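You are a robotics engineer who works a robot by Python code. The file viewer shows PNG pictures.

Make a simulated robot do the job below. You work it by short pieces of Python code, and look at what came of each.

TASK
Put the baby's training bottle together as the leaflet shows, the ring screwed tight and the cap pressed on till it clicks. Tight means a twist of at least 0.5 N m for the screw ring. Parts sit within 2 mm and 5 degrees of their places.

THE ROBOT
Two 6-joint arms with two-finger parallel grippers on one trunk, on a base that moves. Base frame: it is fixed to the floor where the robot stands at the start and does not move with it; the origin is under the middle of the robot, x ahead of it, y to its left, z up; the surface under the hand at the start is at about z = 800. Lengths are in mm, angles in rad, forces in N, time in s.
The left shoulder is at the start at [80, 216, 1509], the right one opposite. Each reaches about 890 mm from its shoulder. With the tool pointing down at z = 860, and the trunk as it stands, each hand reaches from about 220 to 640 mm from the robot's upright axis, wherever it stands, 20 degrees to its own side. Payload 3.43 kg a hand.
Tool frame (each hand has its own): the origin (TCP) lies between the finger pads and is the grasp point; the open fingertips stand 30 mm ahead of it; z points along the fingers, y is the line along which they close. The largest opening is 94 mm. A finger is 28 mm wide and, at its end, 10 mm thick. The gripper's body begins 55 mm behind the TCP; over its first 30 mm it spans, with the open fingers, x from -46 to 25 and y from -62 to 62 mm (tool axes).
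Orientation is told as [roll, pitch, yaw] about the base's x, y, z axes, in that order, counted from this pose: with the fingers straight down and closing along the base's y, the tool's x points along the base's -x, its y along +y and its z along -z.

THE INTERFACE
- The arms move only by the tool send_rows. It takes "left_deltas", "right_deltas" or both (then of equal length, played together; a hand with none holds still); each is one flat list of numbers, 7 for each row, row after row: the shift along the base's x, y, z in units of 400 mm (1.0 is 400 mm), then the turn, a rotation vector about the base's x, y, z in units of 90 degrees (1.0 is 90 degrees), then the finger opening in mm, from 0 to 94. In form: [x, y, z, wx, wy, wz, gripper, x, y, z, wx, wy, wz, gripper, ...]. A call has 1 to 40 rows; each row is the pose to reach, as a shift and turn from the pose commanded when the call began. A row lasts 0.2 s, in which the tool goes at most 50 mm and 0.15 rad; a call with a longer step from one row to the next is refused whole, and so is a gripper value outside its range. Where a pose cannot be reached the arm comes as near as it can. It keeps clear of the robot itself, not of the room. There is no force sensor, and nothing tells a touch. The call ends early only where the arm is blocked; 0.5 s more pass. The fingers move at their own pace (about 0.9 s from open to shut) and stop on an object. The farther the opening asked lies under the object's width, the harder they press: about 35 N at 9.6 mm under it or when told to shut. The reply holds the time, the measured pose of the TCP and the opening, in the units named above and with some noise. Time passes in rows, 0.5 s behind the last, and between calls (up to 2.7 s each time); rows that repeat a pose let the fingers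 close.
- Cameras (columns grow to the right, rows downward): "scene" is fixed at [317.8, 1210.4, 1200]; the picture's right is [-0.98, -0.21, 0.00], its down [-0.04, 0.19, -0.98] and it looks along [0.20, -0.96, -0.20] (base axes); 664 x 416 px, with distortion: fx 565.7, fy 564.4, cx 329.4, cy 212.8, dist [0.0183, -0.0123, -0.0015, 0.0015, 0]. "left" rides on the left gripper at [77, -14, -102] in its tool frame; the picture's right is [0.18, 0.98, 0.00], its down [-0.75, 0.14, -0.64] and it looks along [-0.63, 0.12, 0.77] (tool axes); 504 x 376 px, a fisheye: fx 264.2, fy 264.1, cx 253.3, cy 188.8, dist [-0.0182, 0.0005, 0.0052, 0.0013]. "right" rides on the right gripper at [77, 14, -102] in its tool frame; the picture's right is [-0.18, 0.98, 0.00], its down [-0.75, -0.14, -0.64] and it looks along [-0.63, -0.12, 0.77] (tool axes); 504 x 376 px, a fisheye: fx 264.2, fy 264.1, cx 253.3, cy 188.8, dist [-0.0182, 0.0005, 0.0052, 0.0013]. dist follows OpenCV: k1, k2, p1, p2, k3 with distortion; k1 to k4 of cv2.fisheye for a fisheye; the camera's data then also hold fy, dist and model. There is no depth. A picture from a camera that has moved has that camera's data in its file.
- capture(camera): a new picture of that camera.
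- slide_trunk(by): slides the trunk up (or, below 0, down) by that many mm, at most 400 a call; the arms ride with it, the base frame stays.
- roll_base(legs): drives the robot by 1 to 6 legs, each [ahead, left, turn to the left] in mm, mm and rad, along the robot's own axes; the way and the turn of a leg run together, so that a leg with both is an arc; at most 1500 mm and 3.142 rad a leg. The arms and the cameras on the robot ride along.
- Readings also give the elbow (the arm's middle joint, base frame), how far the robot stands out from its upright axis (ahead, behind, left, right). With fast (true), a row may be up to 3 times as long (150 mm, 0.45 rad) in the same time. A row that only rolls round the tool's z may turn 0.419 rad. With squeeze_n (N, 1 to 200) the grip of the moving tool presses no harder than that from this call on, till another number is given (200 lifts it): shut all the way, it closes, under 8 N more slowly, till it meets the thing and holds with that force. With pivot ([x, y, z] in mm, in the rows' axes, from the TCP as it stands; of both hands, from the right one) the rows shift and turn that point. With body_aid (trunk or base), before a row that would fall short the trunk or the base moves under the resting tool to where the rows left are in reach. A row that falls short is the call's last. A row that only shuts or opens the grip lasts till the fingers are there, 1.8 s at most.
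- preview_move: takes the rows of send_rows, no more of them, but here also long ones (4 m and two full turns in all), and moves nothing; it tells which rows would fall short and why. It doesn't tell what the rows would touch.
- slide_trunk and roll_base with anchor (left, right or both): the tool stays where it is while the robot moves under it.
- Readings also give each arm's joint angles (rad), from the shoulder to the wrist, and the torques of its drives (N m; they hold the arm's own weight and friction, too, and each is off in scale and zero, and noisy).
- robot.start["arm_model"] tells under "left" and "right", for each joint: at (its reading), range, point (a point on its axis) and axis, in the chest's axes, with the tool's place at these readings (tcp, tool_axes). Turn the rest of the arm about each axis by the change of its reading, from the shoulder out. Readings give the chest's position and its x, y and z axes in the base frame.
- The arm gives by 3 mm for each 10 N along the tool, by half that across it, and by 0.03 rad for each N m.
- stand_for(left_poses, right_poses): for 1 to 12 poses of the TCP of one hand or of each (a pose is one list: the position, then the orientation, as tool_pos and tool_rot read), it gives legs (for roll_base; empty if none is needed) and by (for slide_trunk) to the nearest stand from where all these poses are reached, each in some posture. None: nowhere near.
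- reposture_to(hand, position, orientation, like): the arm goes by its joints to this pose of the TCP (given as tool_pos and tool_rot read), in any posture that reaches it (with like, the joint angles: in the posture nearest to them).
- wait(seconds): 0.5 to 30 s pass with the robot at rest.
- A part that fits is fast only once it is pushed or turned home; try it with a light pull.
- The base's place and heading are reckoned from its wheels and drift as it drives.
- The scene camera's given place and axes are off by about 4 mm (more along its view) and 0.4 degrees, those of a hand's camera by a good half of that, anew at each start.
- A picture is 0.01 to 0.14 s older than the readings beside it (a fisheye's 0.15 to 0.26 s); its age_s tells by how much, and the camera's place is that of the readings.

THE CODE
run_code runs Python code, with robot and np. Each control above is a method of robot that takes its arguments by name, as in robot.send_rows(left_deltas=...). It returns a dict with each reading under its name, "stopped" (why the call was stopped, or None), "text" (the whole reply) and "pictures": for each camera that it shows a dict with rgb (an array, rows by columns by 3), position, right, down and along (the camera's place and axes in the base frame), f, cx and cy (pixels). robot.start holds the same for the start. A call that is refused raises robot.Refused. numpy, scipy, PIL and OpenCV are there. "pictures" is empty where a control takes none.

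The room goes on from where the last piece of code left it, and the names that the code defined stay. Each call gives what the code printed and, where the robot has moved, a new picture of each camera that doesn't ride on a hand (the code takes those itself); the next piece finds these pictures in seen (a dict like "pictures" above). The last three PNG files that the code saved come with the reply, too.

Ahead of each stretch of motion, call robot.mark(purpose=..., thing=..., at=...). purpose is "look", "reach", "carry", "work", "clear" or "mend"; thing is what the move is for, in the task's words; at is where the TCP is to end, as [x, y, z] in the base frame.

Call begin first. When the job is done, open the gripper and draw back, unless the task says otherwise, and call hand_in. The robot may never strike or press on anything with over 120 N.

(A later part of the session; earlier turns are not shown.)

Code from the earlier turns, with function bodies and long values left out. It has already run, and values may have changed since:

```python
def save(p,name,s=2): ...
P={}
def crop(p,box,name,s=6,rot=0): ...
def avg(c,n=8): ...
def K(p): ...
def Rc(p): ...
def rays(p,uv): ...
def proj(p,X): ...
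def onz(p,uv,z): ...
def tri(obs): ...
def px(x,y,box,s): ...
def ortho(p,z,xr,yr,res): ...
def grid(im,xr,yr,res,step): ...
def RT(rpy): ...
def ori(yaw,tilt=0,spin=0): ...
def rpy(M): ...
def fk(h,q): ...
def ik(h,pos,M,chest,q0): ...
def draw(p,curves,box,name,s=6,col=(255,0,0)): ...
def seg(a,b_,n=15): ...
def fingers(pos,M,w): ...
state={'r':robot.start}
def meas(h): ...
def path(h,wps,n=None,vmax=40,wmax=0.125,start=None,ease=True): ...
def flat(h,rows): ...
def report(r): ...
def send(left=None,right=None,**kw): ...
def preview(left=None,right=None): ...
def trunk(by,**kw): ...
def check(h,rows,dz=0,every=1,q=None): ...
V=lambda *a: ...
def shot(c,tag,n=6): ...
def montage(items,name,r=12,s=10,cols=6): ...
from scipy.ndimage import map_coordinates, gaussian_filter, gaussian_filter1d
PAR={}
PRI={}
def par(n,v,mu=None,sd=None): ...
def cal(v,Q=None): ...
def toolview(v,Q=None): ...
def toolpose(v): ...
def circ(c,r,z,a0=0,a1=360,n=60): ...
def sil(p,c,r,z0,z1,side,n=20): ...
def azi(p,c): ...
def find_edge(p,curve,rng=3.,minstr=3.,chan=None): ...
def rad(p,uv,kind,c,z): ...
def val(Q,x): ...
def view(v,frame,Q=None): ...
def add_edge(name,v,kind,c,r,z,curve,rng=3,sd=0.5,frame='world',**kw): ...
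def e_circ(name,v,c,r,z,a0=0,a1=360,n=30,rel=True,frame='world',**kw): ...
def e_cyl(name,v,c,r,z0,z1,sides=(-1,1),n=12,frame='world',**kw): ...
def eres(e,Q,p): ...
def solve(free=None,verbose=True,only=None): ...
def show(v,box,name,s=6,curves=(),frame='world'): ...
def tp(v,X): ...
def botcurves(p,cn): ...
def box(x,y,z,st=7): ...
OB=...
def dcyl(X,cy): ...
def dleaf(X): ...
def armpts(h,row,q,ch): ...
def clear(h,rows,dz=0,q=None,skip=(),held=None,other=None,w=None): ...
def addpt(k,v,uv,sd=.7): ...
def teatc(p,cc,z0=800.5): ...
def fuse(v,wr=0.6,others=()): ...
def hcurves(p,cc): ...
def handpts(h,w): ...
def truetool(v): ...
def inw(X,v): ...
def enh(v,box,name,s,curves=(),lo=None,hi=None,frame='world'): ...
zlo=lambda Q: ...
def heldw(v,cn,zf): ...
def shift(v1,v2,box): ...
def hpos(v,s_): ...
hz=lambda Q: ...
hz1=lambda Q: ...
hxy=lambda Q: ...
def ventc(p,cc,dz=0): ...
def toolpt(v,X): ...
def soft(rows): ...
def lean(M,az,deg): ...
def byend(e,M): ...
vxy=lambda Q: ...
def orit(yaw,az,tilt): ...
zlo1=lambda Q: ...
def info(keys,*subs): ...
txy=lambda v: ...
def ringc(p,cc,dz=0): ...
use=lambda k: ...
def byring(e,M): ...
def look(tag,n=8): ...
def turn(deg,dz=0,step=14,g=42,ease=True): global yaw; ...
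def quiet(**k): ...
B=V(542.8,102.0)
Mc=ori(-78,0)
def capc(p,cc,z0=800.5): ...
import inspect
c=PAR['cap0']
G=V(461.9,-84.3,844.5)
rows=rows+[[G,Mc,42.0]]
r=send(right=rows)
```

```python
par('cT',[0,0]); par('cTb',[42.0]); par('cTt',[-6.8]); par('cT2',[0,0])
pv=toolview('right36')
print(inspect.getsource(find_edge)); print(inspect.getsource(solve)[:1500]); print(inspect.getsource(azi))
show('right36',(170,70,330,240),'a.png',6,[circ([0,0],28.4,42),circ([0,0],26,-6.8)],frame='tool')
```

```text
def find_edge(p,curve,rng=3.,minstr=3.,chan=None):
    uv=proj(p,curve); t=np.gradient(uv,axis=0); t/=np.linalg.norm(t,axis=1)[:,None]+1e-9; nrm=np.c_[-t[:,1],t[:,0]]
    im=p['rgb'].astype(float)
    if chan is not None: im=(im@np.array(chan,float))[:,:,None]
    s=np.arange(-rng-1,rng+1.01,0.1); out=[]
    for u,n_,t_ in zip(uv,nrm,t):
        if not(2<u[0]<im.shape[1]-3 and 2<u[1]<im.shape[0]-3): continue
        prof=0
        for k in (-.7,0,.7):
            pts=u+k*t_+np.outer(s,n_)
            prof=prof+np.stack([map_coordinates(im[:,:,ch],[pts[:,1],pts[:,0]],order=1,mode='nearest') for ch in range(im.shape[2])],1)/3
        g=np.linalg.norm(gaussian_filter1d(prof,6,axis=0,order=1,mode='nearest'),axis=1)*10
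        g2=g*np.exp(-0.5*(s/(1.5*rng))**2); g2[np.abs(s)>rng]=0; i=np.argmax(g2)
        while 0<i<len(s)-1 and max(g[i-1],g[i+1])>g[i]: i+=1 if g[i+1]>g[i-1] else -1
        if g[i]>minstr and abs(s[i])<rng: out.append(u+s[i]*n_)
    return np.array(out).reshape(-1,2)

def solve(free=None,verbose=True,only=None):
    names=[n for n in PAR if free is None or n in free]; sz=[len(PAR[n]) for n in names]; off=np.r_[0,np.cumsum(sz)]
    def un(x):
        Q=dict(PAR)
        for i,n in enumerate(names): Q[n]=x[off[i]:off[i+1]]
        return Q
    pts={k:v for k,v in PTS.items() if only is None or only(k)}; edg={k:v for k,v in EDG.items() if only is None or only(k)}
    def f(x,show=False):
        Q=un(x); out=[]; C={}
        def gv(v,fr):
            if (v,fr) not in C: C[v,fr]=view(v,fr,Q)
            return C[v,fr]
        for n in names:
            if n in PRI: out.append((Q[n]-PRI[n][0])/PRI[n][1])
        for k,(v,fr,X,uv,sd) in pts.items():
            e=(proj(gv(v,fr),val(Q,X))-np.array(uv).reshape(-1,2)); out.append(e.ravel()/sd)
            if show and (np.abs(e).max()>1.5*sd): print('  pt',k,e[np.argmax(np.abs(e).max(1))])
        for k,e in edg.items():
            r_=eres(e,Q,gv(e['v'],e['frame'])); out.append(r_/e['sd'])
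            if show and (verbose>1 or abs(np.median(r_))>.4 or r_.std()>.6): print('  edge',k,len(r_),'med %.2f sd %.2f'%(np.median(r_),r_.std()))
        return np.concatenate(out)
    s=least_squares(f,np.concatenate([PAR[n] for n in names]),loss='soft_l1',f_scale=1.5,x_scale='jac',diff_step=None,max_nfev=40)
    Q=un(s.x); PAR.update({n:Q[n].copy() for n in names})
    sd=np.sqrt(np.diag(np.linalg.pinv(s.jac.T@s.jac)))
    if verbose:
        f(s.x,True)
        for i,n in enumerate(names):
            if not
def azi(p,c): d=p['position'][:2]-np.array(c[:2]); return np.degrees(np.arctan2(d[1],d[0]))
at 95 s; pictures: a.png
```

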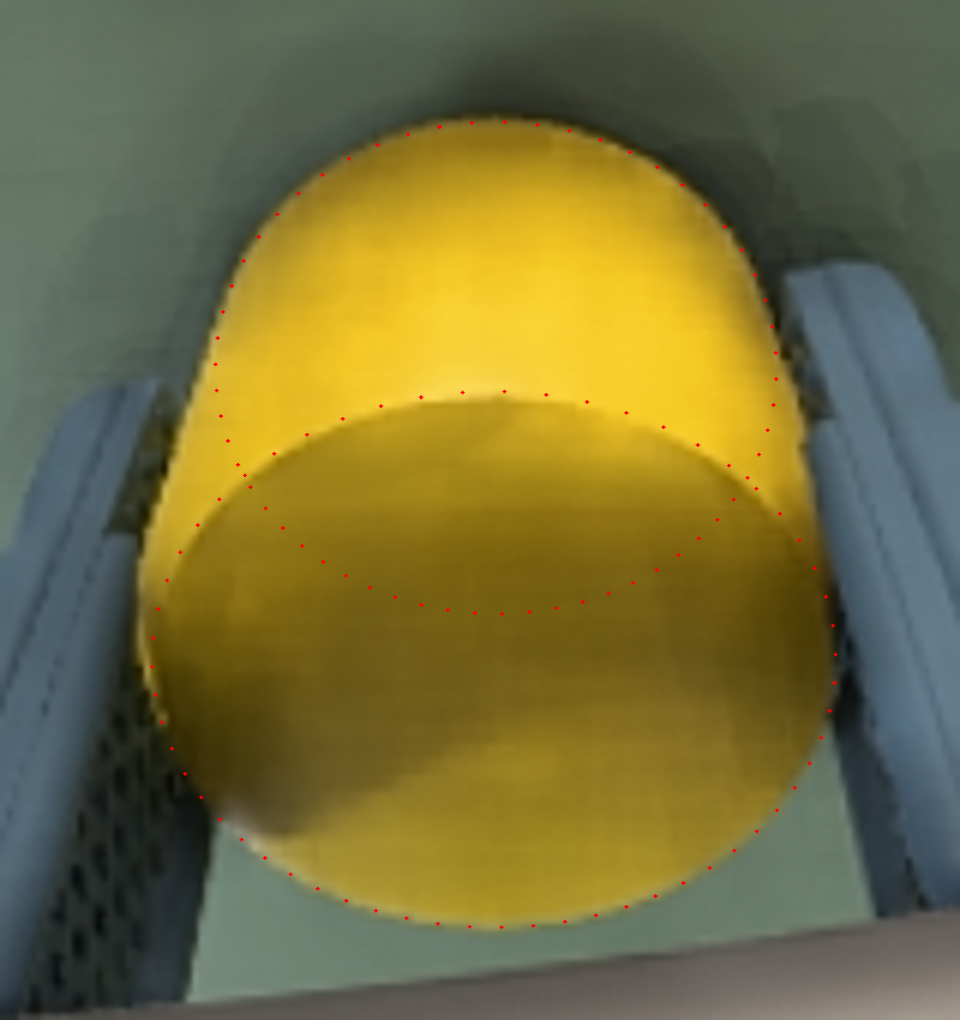

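```python
par('rct2',[25.5])
e_circ('cTb36','right36','cT','rc','cTb',-80,80,30,rng=2.5,frame='tool')
e_circ('cTt36a','right36','cT2','rct2','cTt',-60,60,24,rng=2.5,frame='tool')
e_circ('cTt36b','right36','cT2','rct2','cTt',140,220,18,rng=2.5,frame='tool')
par('cTb',[42.0],sd=[0.7]); par('cTt',[-6.8],sd=[0.7])
solve(free=['cT','cT2','cTb','cTt','rct2'],only=lambda k:k.startswith('cT'))
OB.pop('cap',None)
heldcap=np.vstack([circ([0,0],28.4,z,n=24) for z in (42,30,15,0,-7)])
Mb=ori(-45,0)
wps=[(V(463,-82,890),Mc,42.0),(V(492,-10,978),ori(-66,0),42.0),(V(523,56,1028),ori(-53,0),42.0),(V(539,95,1033),ori(-46,0),42.0),(V(542.2,102,1015),Mb,42.0),(V(542.2,102,990),Mb,42.0)]
rows=soft(path('right',wps,vmax=38))
clear('right',rows,held=heldcap,w=56)
preview(right=rows)
for r_ in rows: print(r_[0], np.hypot(*(r_[0][:2]-B[:2])).round(1), (r_[0][2]-44).round(1))
```

```text
cT [ 0.3 -0.1] +- [0.3 0.2]
cTb [41.9] +- [0.7]
cTt [-6.8] +- [0.7]
cT2 [-0.2 -0.1] +- [0.6 0.2]
rct2 [25.8] +- [0.2]
right 14 rows {'bottle': (8.3, 13), 'handles': (34.7, 13), 'leaf': (65.5, 0), 'table': (10.1, 0), 'ik': (-0.0, 13)} q4min 66 q6min -114 q7 79..97
14 rows: every row is in reach
[461.9 -84.2 852.6] 203.0 808.6
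[462.4 -83.2 875.9] 201.9 831.9
[464.7 -77.9 905.8] 196.2 861.8
[471.7 -60.  932.7] 176.9 888.7
[481.6 -35.  956.3] 150.1 912.3
[491.7 -10.8 977.3] 123.8 933.3
[501.4  10.4 997.9] 100.5 953.9
[ 512.    32.2 1016.6] 76.3 972.6
[ 522.7   55.2 1027.8] 50.9 983.8
[ 534.    82.9 1032.2] 21.0 988.2
[ 541.9  101.4 1020.3] 1.1 976.3
[542.2 102.  997.8] 0.6 953.8
[542.2 102.  990.8] 0.6 946.8
[542.2 102.  990. ] 0.6 946.0
at 95 s; pictures: scene
```

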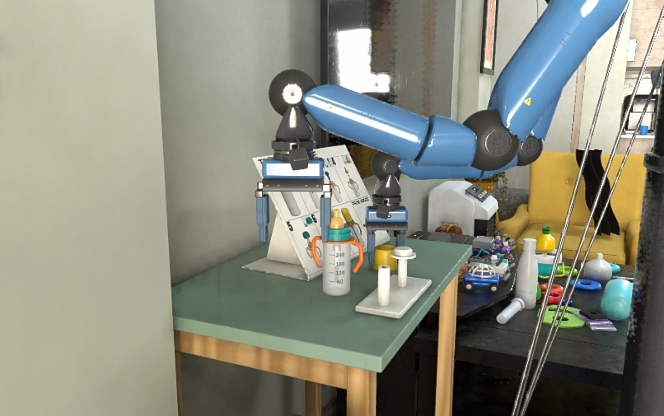

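```python
wps=[(V(463,-82,890),Mc,42.0),(V(492,-10,980),ori(-66,0),42.0),(V(523,56,1032),ori(-53,0),42.0),(V(539,95,1037),ori(-46,0),42.0),(V(542.0,102,1018),Mb,42.0),(V(542.0,102,990),Mb,42.0)]
rows=soft(path('right',wps,vmax=38))
clear('right',rows,held=heldcap,w=56)
txt=robot.preview_move(right_deltas=flat('right',rows))['text']; print(txt)
assert 'every row is in reach' in txt
robot.mark(purpose='carry',thing='cap',at=[542.5,102.5,973])
r=send(right=rows)
look('37')
crop(P['right37'],(130,20,380,250),'a.png',4)
crop(P['scene37'],(300,175,380,300),'b.png',8)
```

```text
right 14 rows {'bottle': (8.3, 13), 'handles': (34.6, 13), 'leaf': (65.5, 0), 'table': (10.2, 0), 'ik': (-0.0, 13)} q4min 66 q6min -114 q7 79..97
every row is in reach
t 98.7 stopped None trunk [-770.0, 70.0] base [2.7, -0.7, -0.001]
left [563.3 343.3 998.8] err [-1.7 -1.7 -1.2] roterr(mrad) [-3.  -0.5  0.3] w 89.4 q [0.257, 0.445, 0.0, 1.471, 0.002, -1.915, -1.653] tq [0.76, 16.0, 0.47, 6.25, 0.0, 0.0, -0.06]
right [542.3 102.2 987.9] err [ 0.3  0.2 -2.1] roterr(mrad) [-2.8 -2.8 -2.6] w 55.6 q [-0.604, 0.625, 0.0, 1.133, -0.002, -1.756, 1.391] tq [-0.14, 19.15, 0.37, 6.08, 0.06, 0.14, 0.01]
at 99 s; pictures: scene, a.png, b.png
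```

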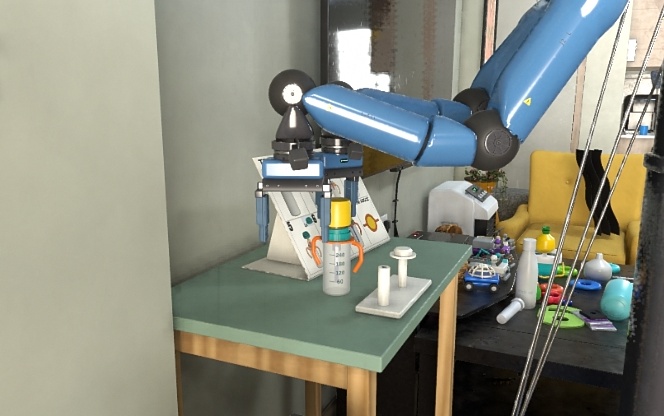

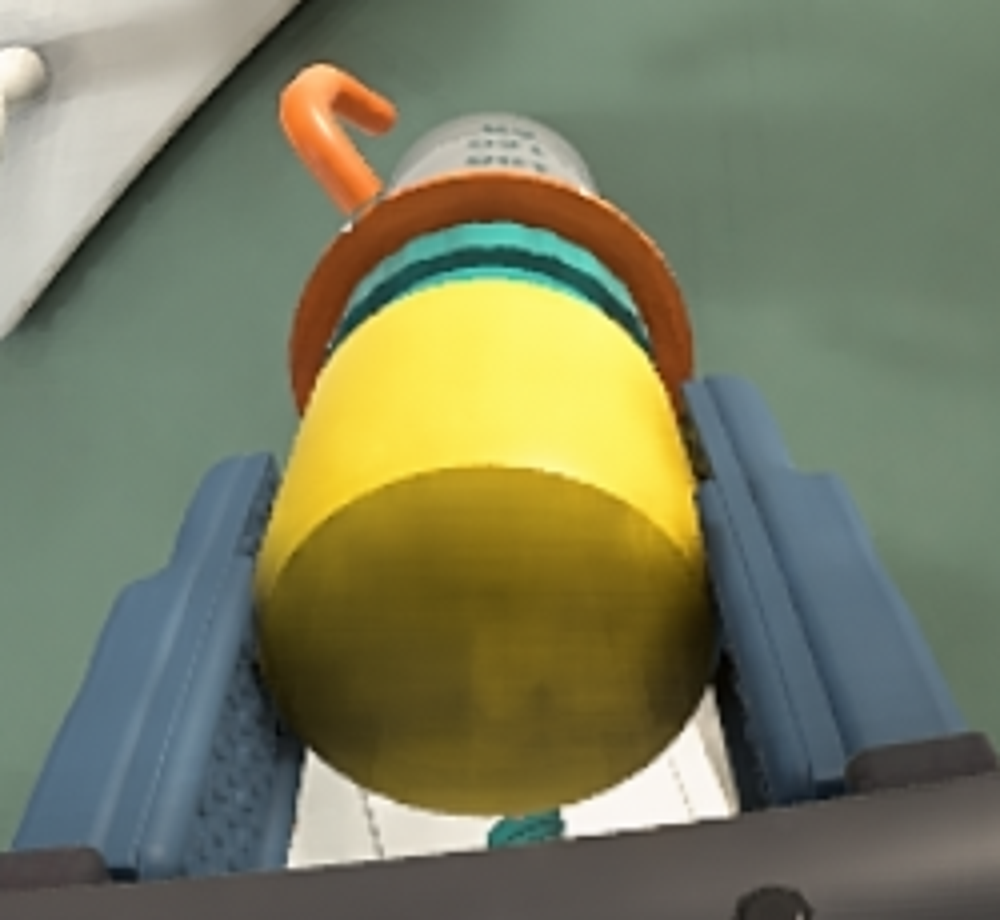

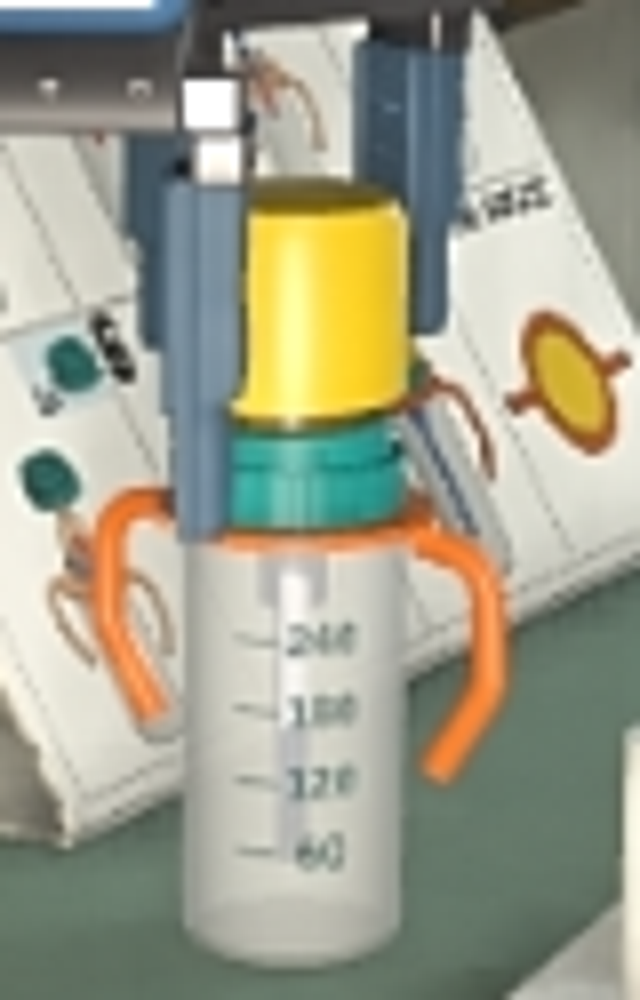

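```python
pv=cal('right37'); 
c=PAR['h2']
show('right37',(190,50,315,140),'a.png',9,[circ(c,35.75,915.5,n=120),circ(c,27.7,916.5,n=120),circ(c,27.7,930.5,n=120),circ(c,24,930.5,n=120)])
tt,MM=truetool('right37'); cb=tt+MM@V(0.3,-0.1,41.9); ct=tt+MM@V(-.2,-.1,-6.8); print(tt,cb,ct)
show('scene37',(315,190,365,250),'b.png',16,[circ(cb,28.4,cb[2]),circ(ct,25.8,ct[2]),circ(c,27.7,916.5),circ(c,27.7,930.5),circ(c,24,939)])
```

```text
[542.7 102.3 988.5] [542.6 102.3 946.6] [542.8 102.1 995.3]
at 99 s; pictures: a.png, b.png
```

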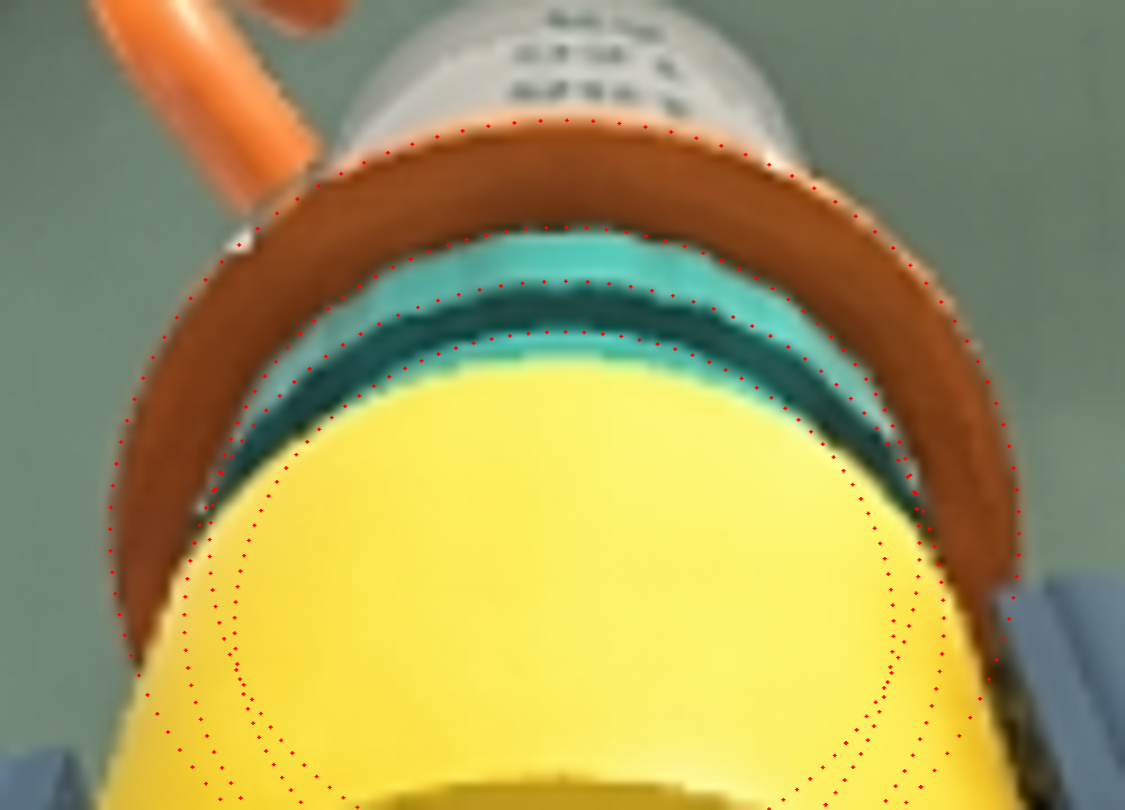

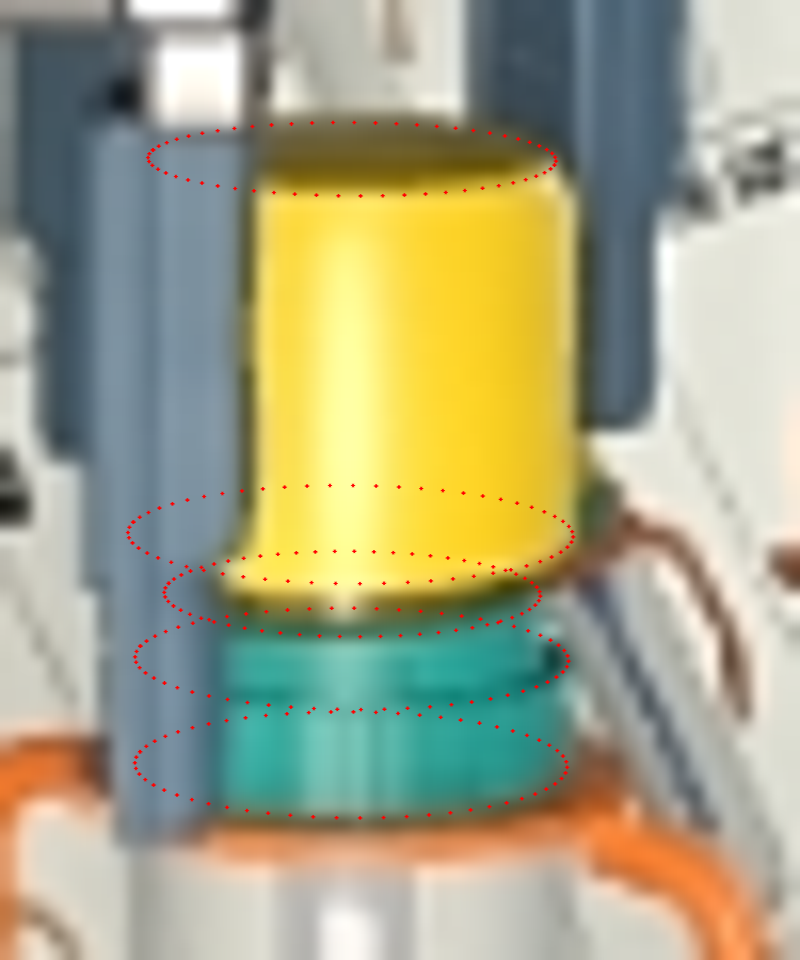

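```python
par('h3',PAR['h2']); par('s3',PAR['h2']); par('zst',[930.8],sd=[0.7]); par('rst',[27.6]); par('rup',[24.0]); par('zrb',[916.3],sd=[.7])
par('cT3',PAR['cT']); par('cTb3',PAR['cTb'],sd=[.5])
e_circ('k_h37a','right37','h3','rh','zh1b',-95,-50,14,rng=2,chan=(1,-1,0))
e_circ('k_h37b','right37','h3','rh','zh1b',50,85,12,rng=2,chan=(1,-1,0))
e_circ('k_h37c','right37','h3','rh','zh1b',-22,22,14,rng=1.5,chan=(1,1,0))
e_circ('k_s37o','right37','s3','rst','zst',-55,55,36,rng=2,chan=(0,1,0))
e_circ('k_s37i','right37','s3','rup','zst',-30,30,24,rng=1.5,chan=(0,0.5,1))
e_circ('k_s37b','right37','s3','rst','zrb',-55,55,36,rng=2,chan=(-1,1,0))
e_circ('k_c37','right37','cT3','rc','cTb3',-70,70,36,rng=2,chan=(1,0,0),frame='tool')
PRI['rst']=(V(27.6),V(.4)); PRI['rup']=(V(24.),V(1.))
solve(free=['h3','s3','rst','rup','zst','zrb','cT3','cTb3'],only=lambda k:k.startswith('k_'),verbose=2)
cb=tt+MM@np.r_[PAR['cT3'],PAR['cTb3']]; print(cb)
show('right37',(190,50,315,140),'a.png',9,[circ(PAR['h3'],35.75,915.5,n=120),circ(PAR['s3'],PAR['rst'][0],PAR['zst'][0],n=120),circ(PAR['s3'],PAR['rup'][0],PAR['zst'][0],n=120)])
# scene: right silhouettes of cap and band
ps=cal('scene37')
for nm,cc,rr,z0,z1 in (('cap',cb,28.4,950,962),('band',PAR['s3'],27.6,920,929),('upper',PAR['s3'],24,933,938)):
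    for sd_ in (-1,1):
        cv=sil(ps,cc,rr,z0,z1,sd_,8); u=proj(ps,cv)
        if u[:,0].mean()>340:
            e=find_edge(ps,cv,2.5,chan=(0,0,1) if nm=='cap' else (1,0,0)); print(nm,u[:,0].mean(),e[:,0].mean() if len(e) else None)
```

```text
edge k_h37a 14 med -0.03 sd 0.64
  edge k_h37b 12 med -0.04 sd 0.20
  edge k_h37c 14 med -0.10 sd 0.07
  edge k_s37o 35 med -0.01 sd 0.37
  edge k_s37i 24 med 0.04 sd 0.12
  edge k_s37b 36 med -0.03 sd 0.22
  edge k_c37 36 med -0.05 sd 0.21
h3 [542.3 103.1] +- [0.1 0.1]
s3 [542.2 103. ] +- [0.3 0.4]
zst [930.7] +- [0.6]
rst [27.7] +- [0.3]
rup [24.5] +- [0.4]
zrb [916.5] +- [0.6]
cT3 [ 0.4 -0.1] +- [0.2 0.2]
cTb3 [41.9] +- [0.5]
[542.5 102.4 946.6]
cap 350.4234737236398 351.8588438154963
band 349.9179616071393 349.93046067841726
upper 348.21902994705636 348.2315291081717
at 99 s; pictures: a.png
```

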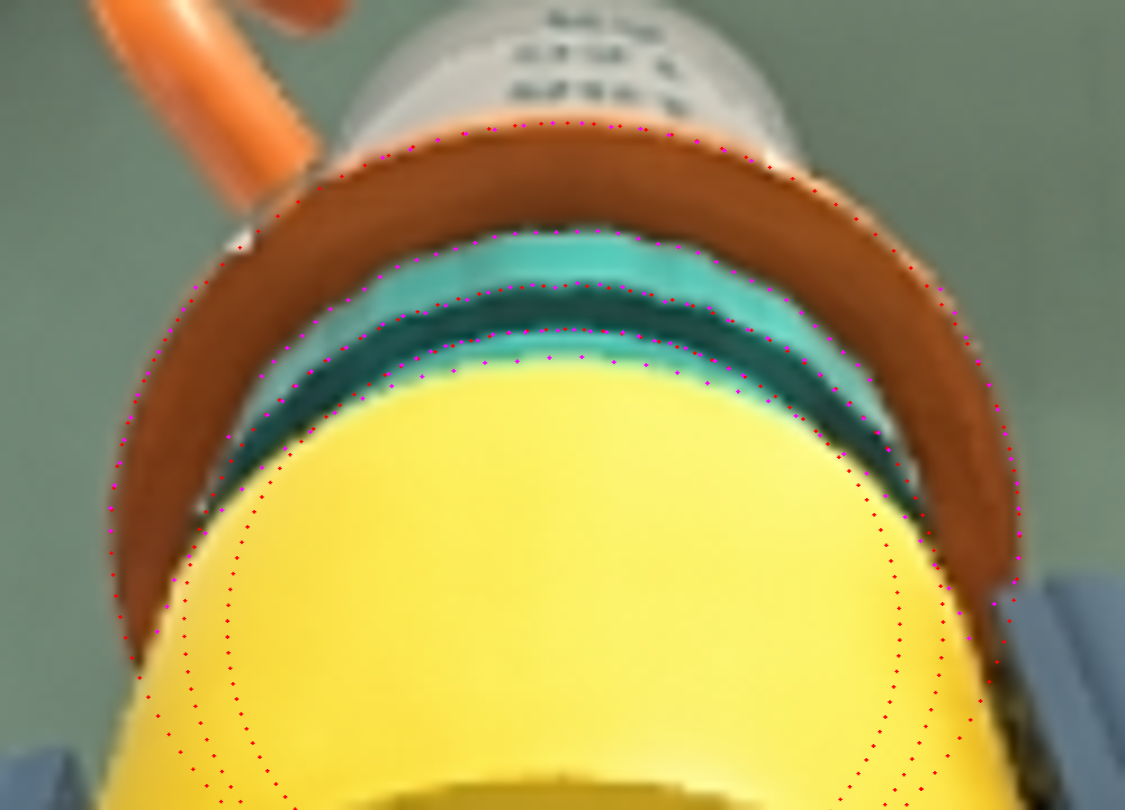

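```python
X=V(541.7,102.6,0)
rows=[[X+[0,0,z],Mb,42.0] for z in (986,981,976.5,972.5,969,966,964,964)]
robot.mark(purpose='work',thing='cap',at=[542.2,103,972.6])
r=send(right=rows)
look('38')
crop(P['right38'],(130,20,380,250),'a.png',4)
crop(P['scene38'],(300,175,380,300),'b.png',8)
print(truetool('right38'))
```

```text
t 100.3 stopped None trunk [-770.0, 70.0] base [2.7, -0.7, -0.001]
left [562.8 343.4 999.3] err [-2.2 -1.6 -0.7] roterr(mrad) [-2.6 -2.5 -1.7] w 89.4 q [0.257, 0.443, 0.0, 1.47, 0.002, -1.913, -1.653] tq [0.16, 15.77, 0.09, 7.06, -0.08, -0.05, -0.09]
right [541.4 102.9 973.6] err [-0.3  0.3  9.6] roterr(mrad) [-2.8 -7.1 -2.6] w 55.6 q [-0.606, 0.627, 0.0, 1.079, -0.005, -1.702, 1.393] tq [-0.79, 9.35, 0.38, 0.85, 0.2, 0.44, 0.01]
(array([541.8, 102.5, 973.7]), array([[-0.7,  0.7,  0. ],
       [ 0.7,  0.7, -0. ],
       [-0. ,  0. , -1. ]]))
at 100 s; pictures: scene, a.png, b.png
```

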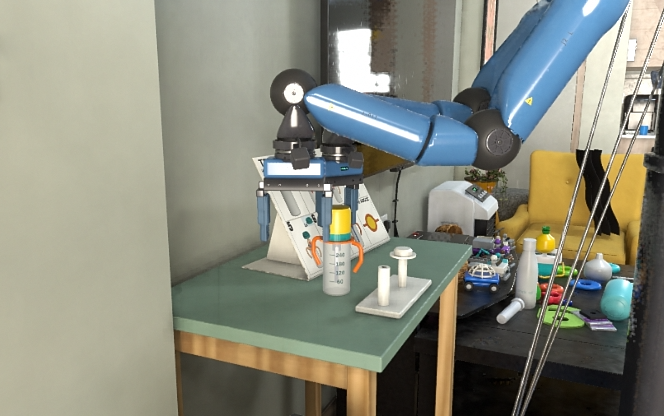

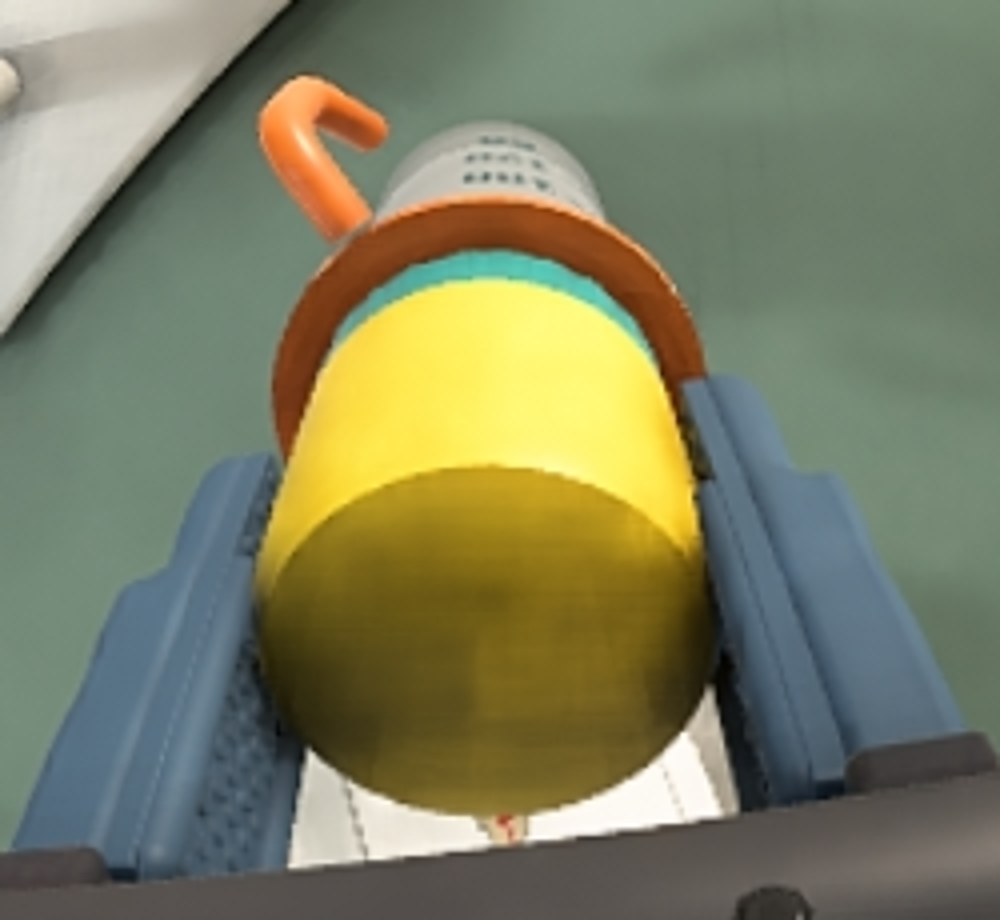

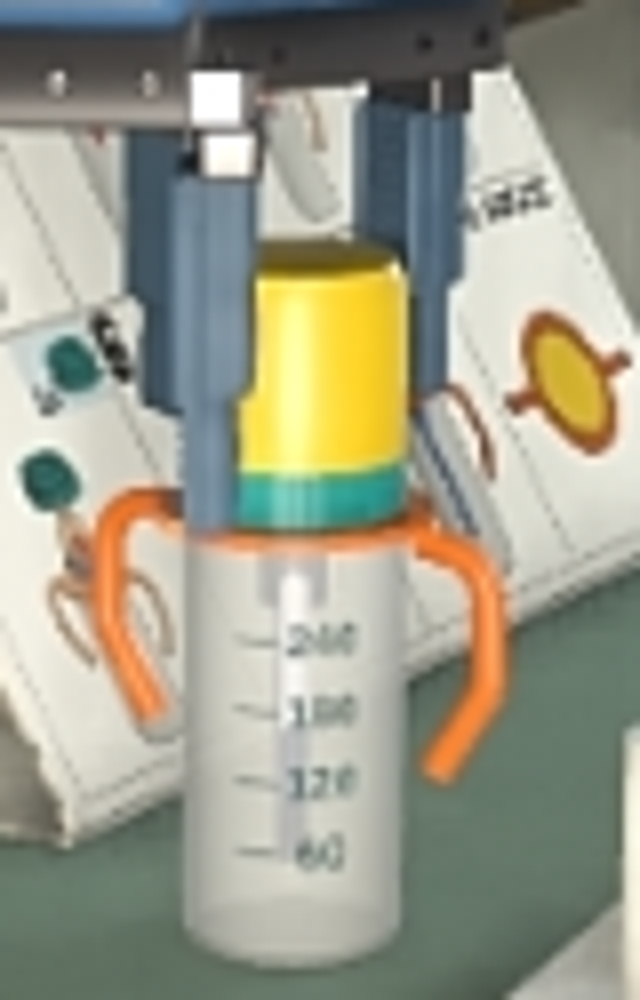

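```python
import matplotlib; matplotlib.use('Agg'); import matplotlib.pyplot as plt
def prof(v,rr,azs,zs,c):
    p=cal(v); a0=azi(p,c); out=[]
    for a in azs:
        X_=np.c_[np.full(len(zs),c[0]+rr*np.cos(np.radians(a0+a))),np.full(len(zs),c[1]+rr*np.sin(np.radians(a0+a))),zs]
        u=proj(p,X_); im=p['rgb'].astype(float)
        out.append(np.stack([map_coordinates(im[:,:,k],[u[:,1],u[:,0]],order=3) for k in range(3)],1))
    return np.mean(out,0)
zs=np.arange(905,1000,.25)
fig,ax=plt.subplots(3,1,figsize=(13,11))
for a_,v in zip(ax,('scene35','scene37','scene38')):
    pr=prof(v,27.8,np.arange(-10,41,4),zs,PAR['s3'])
    for k,cl in enumerate('rgb'): a_.plot(zs,pr[:,k],cl)
    a_.set_title(v); a_.set_xticks(np.arange(905,1000,5)); a_.grid()
plt.tight_layout(); plt.savefig('a.png'); plt.close()
```

```text
Traceback (most recent call last):
  File "code92", line 1, in <module>
    import matplotlib; matplotlib.use('Agg'); import matplotlib.pyplot as plt
    ^^^^^^^^^^^^^^^^^
ModuleNotFoundError: No module named 'matplotlib'
at 100 s; pictures: none, as the robot has not moved
```

```python
def prof(v,rr,azs,zs,c):
    p=cal(v); a0=azi(p,c); out=[]
    for a in azs:
        X_=np.c_[np.full(len(zs),c[0]+rr*np.cos(np.radians(a0+a))),np.full(len(zs),c[1]+rr*np.sin(np.radians(a0+a))),zs]
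        u=proj(p,X_); im=p['rgb'].astype(float)
        out.append(np.stack([map_coordinates(im[:,:,k],[u[:,1],u[:,0]],order=3) for k in range(3)],1))
    return np.mean(out,0)
zs=np.arange(912,952,1.)
pr={v:prof(v,27.8,np.arange(10,46,4),zs,PAR['s3']) for v in ('scene35','scene37','scene38')}
for i,z in enumerate(zs): print(z,*[pr[v][i].round().astype(int) for v in pr])
zs=np.arange(972,1004,1.)
pr={v:prof(v,25.8,np.arange(10,46,4),zs,PAR['s3']) for v in ('scene37','scene38')}
for i,z in enumerate(zs): print(z,*[pr[v][i].round().astype(int) for v in pr])
# hand camera: bottle's rise against the tool between 37 and 38
par('h4',PAR['h3'],sd=[.5,.5]); par('zh4',[915.5]); par('zrb4',[916.5])
e_circ('m_h38a','right38','h4','rh','zh4',-85,-50,14,rng=2,chan=(1,-1,0))
e_circ('m_h38b','right38','h4','rh','zh4',50,75,12,rng=2,chan=(1,-1,0))
e_circ('m_h38c','right38','h4','rh','zh4',-22,22,14,rng=1.5,chan=(1,1,0))
e_circ('m_s38b','right38','h4','rst','zrb4',-50,50,36,rng=2,chan=(-1,1,0))
par('cT4',PAR['cT3'],sd=[.3,.3]); par('cTb4',[41.9])
e_circ('m_c38','right38','cT4','rc','cTb4',-70,70,36,rng=2,chan=(1,0,0),frame='tool')
solve(free=['h4','zh4','zrb4','cT4','cTb4'],only=lambda k:k.startswith('m_') and '38' in k,verbose=2)
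```

```text
912.0 [223 145  95] [223 145  95] [223 145  95]
913.0 [206 132  81] [207 132  81] [204 131  81]
914.0 [170 111  65] [170 111  65] [166 110  64]
915.0 [128  95  56] [128  95  56] [124  95  57]
916.0 [101  99  69] [101  99  69] [ 99 102  72]
917.0 [ 89 118  96] [ 88 118  96] [ 88 122 100]
918.0 [ 78 135 118] [ 78 135 119] [ 77 137 120]
919.0 [ 65 144 129] [ 65 143 130] [ 63 144 130]
920.0 [ 55 148 135] [ 55 147 135] [ 54 148 135]
921.0 [ 51 152 140] [ 51 152 140] [ 52 153 141]
922.0 [ 51 157 145] [ 52 157 146] [ 53 158 147]
923.0 [ 53 161 149] [ 53 161 149] [ 55 163 151]
924.0 [ 53 163 151] [ 54 163 151] [ 56 165 153]
925.0 [ 53 163 151] [ 53 163 152] [ 58 166 153]
926.0 [ 54 164 152] [ 54 164 153] [ 61 166 149]
927.0 [ 55 165 154] [ 55 165 154] [ 66 163 141]
928.0 [ 55 165 153] [ 56 165 153] [ 77 161 127]
929.0 [ 51 160 149] [ 52 160 149] [101 165 114]
930.0 [ 42 151 140] [ 43 151 140] [143 184 110]
931.0 [ 32 142 132] [ 34 142 131] [193 210 112]
932.0 [ 31 143 133] [ 33 142 131] [230 226 105]
933.0 [ 40 154 143] [ 41 152 141] [243 225  86]
934.0 [ 47 163 153] [ 48 161 150] [246 219  67]
935.0 [ 45 164 154] [ 48 162 151] [249 217  59]
936.0 [ 43 162 152] [ 48 161 150] [252 218  57]
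937.0 [ 47 165 154] [ 54 163 151] [253 219  57]
938.0 [ 58 170 158] [ 63 164 150] [253 219  57]
939.0 [ 67 168 155] [ 66 153 137] [253 220  58]
940.0 [ 72 158 141] [ 65 134 114] [253 220  59]
941.0 [ 78 144 123] [ 67 115  90] [253 220  59]
942.0 [ 88 134 107] [ 73 100  66] [253 221  60]
943.0 [104 131  97] [80 88 40] [253 221  60]
944.0 [124 135  95] [98 91 26] [253 221  61]
945.0 [142 140  95] [144 125  39] [253 221  60]
946.0 [153 142  93] [203 177  68] [253 221  60]
947.0 [161 142  90] [246 215  85] [253 221  61]
948.0 [167 141  87] [258 224  79] [253 221  61]
949.0 [173 141  85] [254 219  63] [253 220  61]
950.0 [180 146  89] [251 215  53] [253 220  61]
951.0 [189 154  97] [252 216  51] [253 220  60]
972.0 [253 218  55] [253 219  57]
973.0 [253 217  55] [253 219  57]
974.0 [253 217  55] [253 218  56]
975.0 [253 217  55] [251 217  54]
976.0 [253 217  55] [251 217  55]
977.0 [253 216  55] [255 222  64]
978.0 [253 216  54] [257 226  76]
979.0 [252 215  54] [242 213  75]
980.0 [252 215  53] [205 177  55]
981.0 [252 215  53] [158 133  28]
982.0 [252 214  53] [121  99  12]
983.0 [252 214  53] [104  85  14]
984.0 [252 214  52] [102  86  27]
985.0 [252 214  51] [102  89  39]
986.0 [252 214  51] [101  90  48]
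987.0 [251 214  50] [96 88 54]
988.0 [252 213  49] [95 89 62]
989.0 [252 213  49] [105 102  81]
990.0 [252 213  48] [126 125 110]
991.0 [251 212  47] [142 144 133]
992.0 [251 212  49] [153 155 147]
993.0 [254 216  58] [162 165 160]
994.0 [255 219  68] [167 171 167]
995.0 [237 204  66] [165 170 165]
996.0 [197 167  46] [161 166 162]
997.0 [150 124  21] [160 165 161]
998.0 [117  95  10] [162 167 163]
999.0 [105  86  17] [165 170 166]
1000.0 [104  89  32] [167 172 168]
1001.0 [103  91  44] [168 173 169]
1002.0 [99 89 50] [167 172 168]
1003.0 [97 90 59] [167 172 168]
  edge m_h38a 12 med 0.01 sd 0.29
  edge m_h38b 12 med -0.02 sd 0.27
  edge m_h38c 14 med -0.11 sd 0.17
  edge m_s38b 36 med 0.03 sd 0.20
  edge m_c38 36 med -0.01 sd 0.18
h4 [541.6 103. ] +- [0.1 0.2]
zh4 [917.1] +- [0.9]
zrb4 [917.2] +- [0.9]
cT4 [ 0.4 -0.1] +- [0.3 0.2]
cTb4 [41.9] +- [1.1]
at 100 s; pictures: none, as the robot has not moved
```

```python
X=V(541.9,102.6,0)
rows=[[X+[0,0,z],Mb,42.0] for z in (961,958,955.5,955)]
robot.mark(purpose='work',thing='cap',at=[542.2,103,972.6])
r=send(right=rows)
look('39')
crop(P['right39'],(130,20,380,250),'a.png',4)
crop(P['scene39'],(300,175,380,300),'b.png',8)
print(truetool('right39')[0])
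zs=np.r_[np.arange(926,936,1.)]
pr={v:prof(v,27.8,np.arange(10,46,4),zs,PAR['s3']) for v in ('scene38','scene39')}
for i,z in enumerate(zs): print(z,*[pr[v][i].round().astype(int) for v in pr])
zs=np.arange(977,985,1.)
pr={v:prof(v,25.8,np.arange(10,46,4),zs,PAR['s3']) for v in ('scene38','scene39')}
for i,z in enumerate(zs): print(z,*[pr[v][i].round().astype(int) for v in pr])
```

```text
t 101.3 stopped None trunk [-770.0, 70.0] base [2.6, -0.8, -0.001]
left [ 562.7  341.7 1001.1] err [-2.3 -3.3  1.1] roterr(mrad) [ 1.8 -4.8 -1.7] w 89.4 q [0.257, 0.443, 0.0, 1.47, 0.002, -1.913, -1.653] tq [0.06, 16.19, 0.15, 6.85, -0.06, 0.02, -0.03]
right [541.7 103.3 973.4] err [-0.2  0.7 18.4] roterr(mrad) [-1.4 -8.5 -2.6] w 55.7 q [-0.606, 0.635, 0.0, 1.058, -0.005, -1.689, 1.393] tq [-0.62, 0.81, 0.36, -4.32, 0.48, 1.49, -0.01]
[542.1 102.9 973.5]
926.0 [ 61 166 149] [ 62 167 150]
927.0 [ 66 163 141] [ 67 164 141]
928.0 [ 77 161 127] [ 78 161 126]
929.0 [101 165 114] [104 167 114]
930.0 [143 184 110] [147 187 112]
931.0 [193 210 112] [197 213 113]
932.0 [230 226 105] [231 228 104]
933.0 [243 225  86] [244 226  85]
934.0 [246 219  67] [247 219  67]
935.0 [249 217  59] [249 218  58]
977.0 [255 222  64] [258 228  71]
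978.0 [257 226  76] [259 231  82]
979.0 [242 213  75] [242 215  77]
980.0 [205 177  55] [204 177  55]
981.0 [158 133  28] [159 134  28]
982.0 [121  99  12] [125 103  14]
983.0 [104  85  14] [109  90  16]
984.0 [102  86  27] [107  90  29]
at 101 s; pictures: scene, a.png, b.png
```

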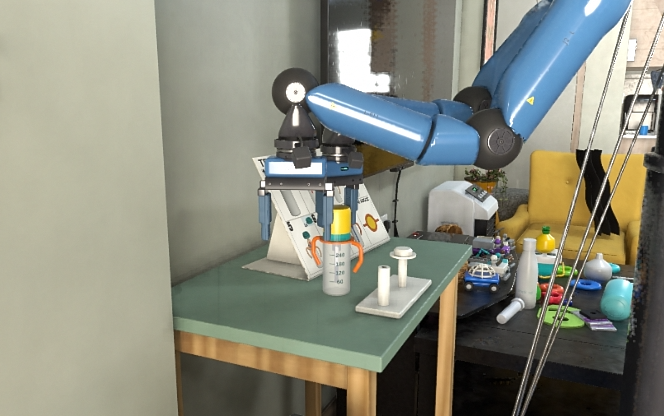

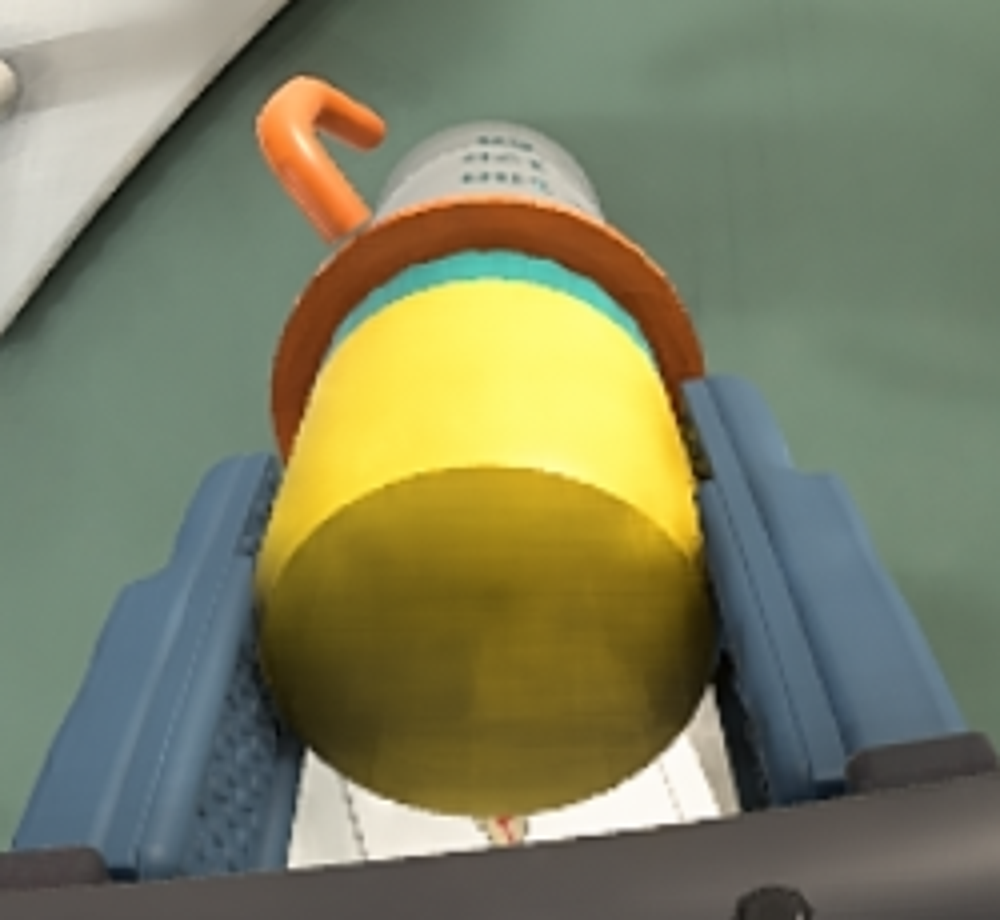

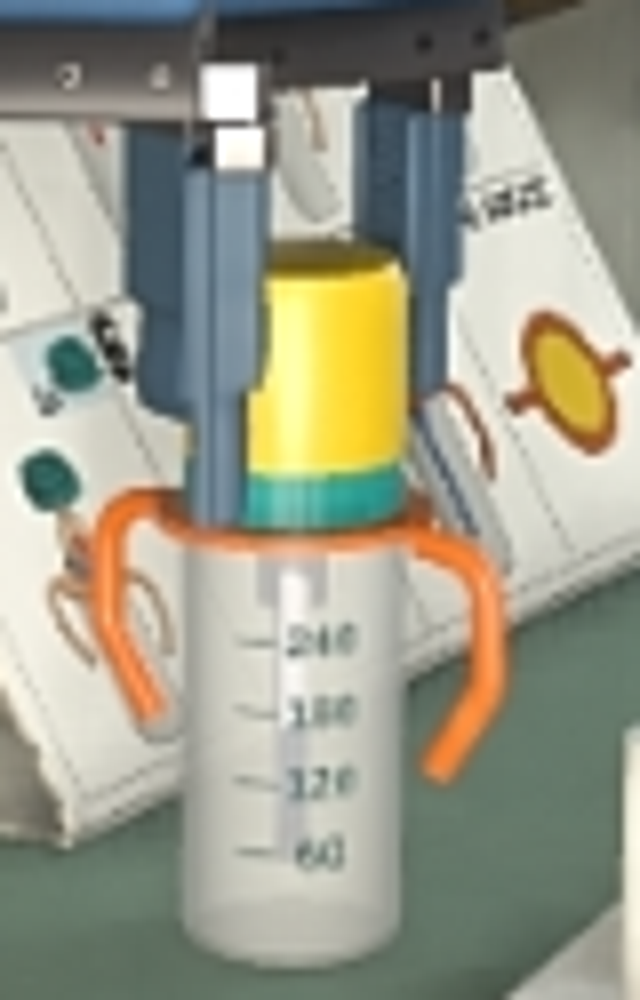

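```python
X=V(541.9,102.6,0)
rows=[[X+[0,0,z],Mb,42.0] for z in (961,968,974,978,980.5,981)]
robot.mark(purpose='work',thing='cap',at=[542.2,103,978.5])
r=send(right=rows)
look('40')
crop(P['right40'],(130,20,380,250),'a.png',4)
crop(P['scene40'],(300,175,380,300),'b.png',8)
print(truetool('right40')[0])
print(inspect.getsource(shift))
for nm,box in (('marks',(333,250,347,285)),('handle',(352,243,366,275)),('cap/band',(333,226,350,241))):
    print(nm,shift('scene39','scene40',box))
```

```text
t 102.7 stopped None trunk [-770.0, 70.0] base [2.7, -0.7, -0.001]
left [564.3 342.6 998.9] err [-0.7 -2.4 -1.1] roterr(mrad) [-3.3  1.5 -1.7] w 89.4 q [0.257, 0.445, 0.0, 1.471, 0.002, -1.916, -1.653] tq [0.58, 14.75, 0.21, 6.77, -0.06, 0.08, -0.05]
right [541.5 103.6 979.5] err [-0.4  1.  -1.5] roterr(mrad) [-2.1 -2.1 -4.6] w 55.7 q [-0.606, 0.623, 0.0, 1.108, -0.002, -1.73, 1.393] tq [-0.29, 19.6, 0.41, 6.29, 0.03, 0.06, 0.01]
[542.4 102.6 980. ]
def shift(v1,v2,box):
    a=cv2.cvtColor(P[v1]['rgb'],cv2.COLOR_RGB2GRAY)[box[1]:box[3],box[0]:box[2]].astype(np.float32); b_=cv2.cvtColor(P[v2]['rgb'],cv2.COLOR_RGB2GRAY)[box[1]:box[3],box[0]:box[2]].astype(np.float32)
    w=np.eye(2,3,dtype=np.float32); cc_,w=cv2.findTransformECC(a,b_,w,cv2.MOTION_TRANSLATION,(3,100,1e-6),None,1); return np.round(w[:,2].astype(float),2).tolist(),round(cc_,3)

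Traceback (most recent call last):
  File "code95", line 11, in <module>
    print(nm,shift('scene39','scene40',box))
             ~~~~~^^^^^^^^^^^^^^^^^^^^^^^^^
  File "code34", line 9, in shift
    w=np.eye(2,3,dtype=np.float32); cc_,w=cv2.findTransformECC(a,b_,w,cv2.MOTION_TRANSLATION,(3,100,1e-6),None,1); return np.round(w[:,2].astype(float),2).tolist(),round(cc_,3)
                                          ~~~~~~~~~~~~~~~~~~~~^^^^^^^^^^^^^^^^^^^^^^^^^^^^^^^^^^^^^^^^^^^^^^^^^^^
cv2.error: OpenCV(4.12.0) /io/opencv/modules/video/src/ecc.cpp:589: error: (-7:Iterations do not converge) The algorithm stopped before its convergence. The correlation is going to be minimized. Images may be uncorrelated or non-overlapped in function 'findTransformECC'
at 103 s; pictures: scene, a.png, b.png
```

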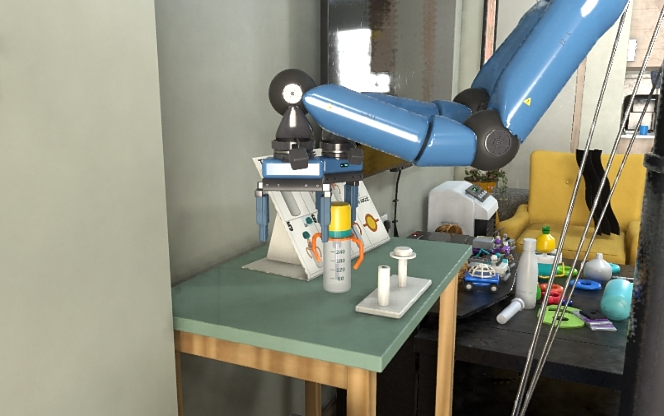

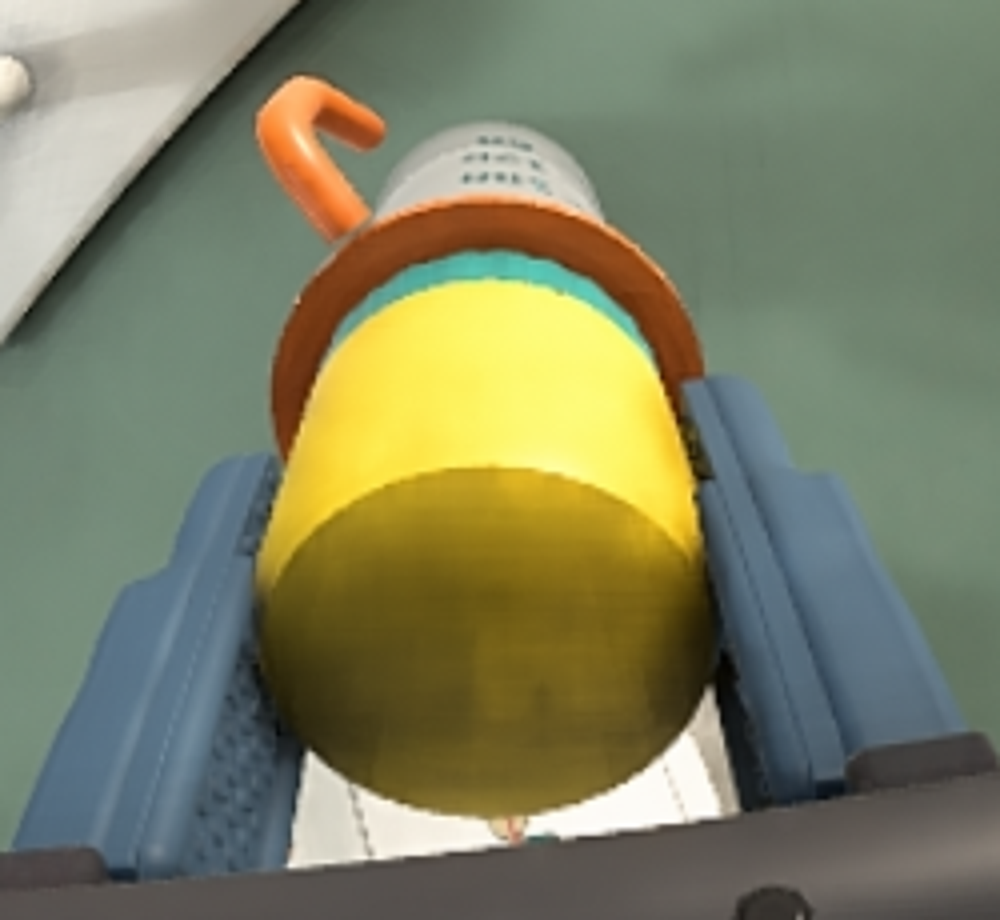

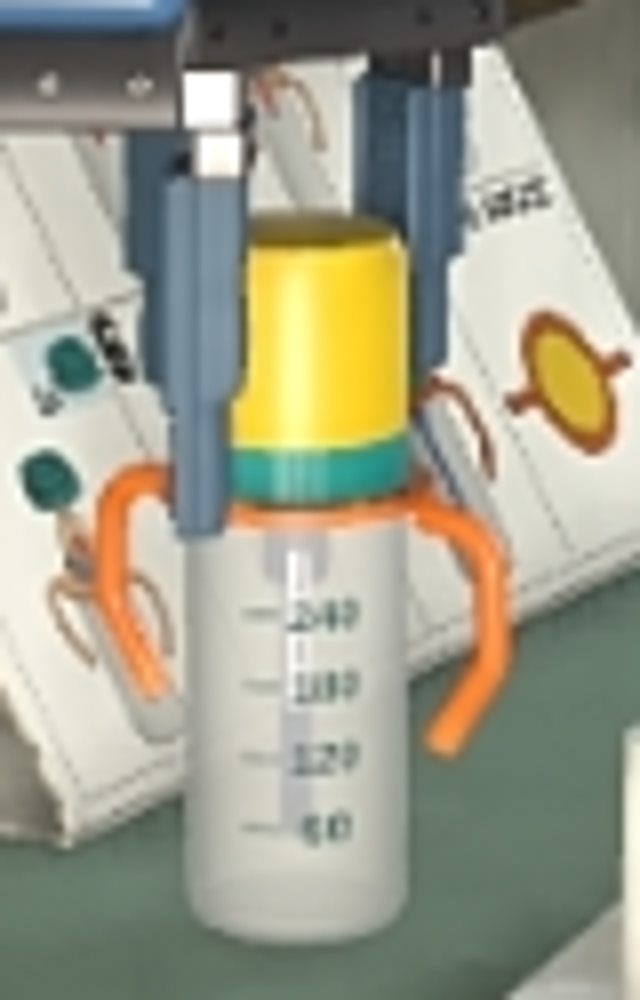

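```python
X=V(541.9,102.6,0)
OB['bottle']=OB['bottle'][:2]+[(542.3,103.0,28.6,916,981)]
Z=X+[0,0,974.3]
up=path('right',[(X+[0,0,1020],Mb,84.0),(V(548,85,1050),Mb,84.0),(V(570,25,1055),Mb,84.0)],start=[Z,Mb,84.0],vmax=35)
clear('right',up)
robot.mark(purpose='carry',thing='bottle',at=[542.2,103,973.5])
r=send(right=[[X+[0,0,z],Mb,42.0] for z in (978,975.3,974.3)])
assert not r['stopped']
robot.mark(purpose='clear',thing='cap',at=[570,25,1055])
rows=[[Z,Mb,84.0]]+up
txt=robot.preview_move(right_deltas=flat('right',rows))['text']; print(txt)
assert 'every row is in reach' in txt
r=send(right=rows)
look('41')
crop(P['right41'],(0,0,504,376),'a.png',2)
crop(P['scene41'],(300,175,380,300),'b.png',8)
```

```text
Traceback (most recent call last):
  File "code96", line 5, in <module>
    clear('right',up)
    ~~~~~^^^^^^^^^^^^
  File "code14", line 38, in clear
    q,e,X,A=armpts(h,row,q,ch); qs.append(q)
            ~~~~~~^^^^^^^^^^^^
  File "code14", line 30, in armpts
    p,M,g=row; q,e,J=ik(h,p,M,ch,q); X,nf=handpts(h,max(g,0)); X=X@M.T+p
                                          ~~~~~~~^^^^^^^^^^^^
  File "code20", line 9, in handpts
    for bx in (box((-14,14),(w/2,w/2+10),(0,30),5),box((-14,14),(w/2,w/2+15),(-70,0),5)): out.append(bx*[1,s_,1])
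               ~~~^^^^^^^^^^^^^^^^^^^^^^^^^^^^^^^^
TypeError: 'tuple' object is not callable
at 103 s; pictures: none, as the robot has not moved
```

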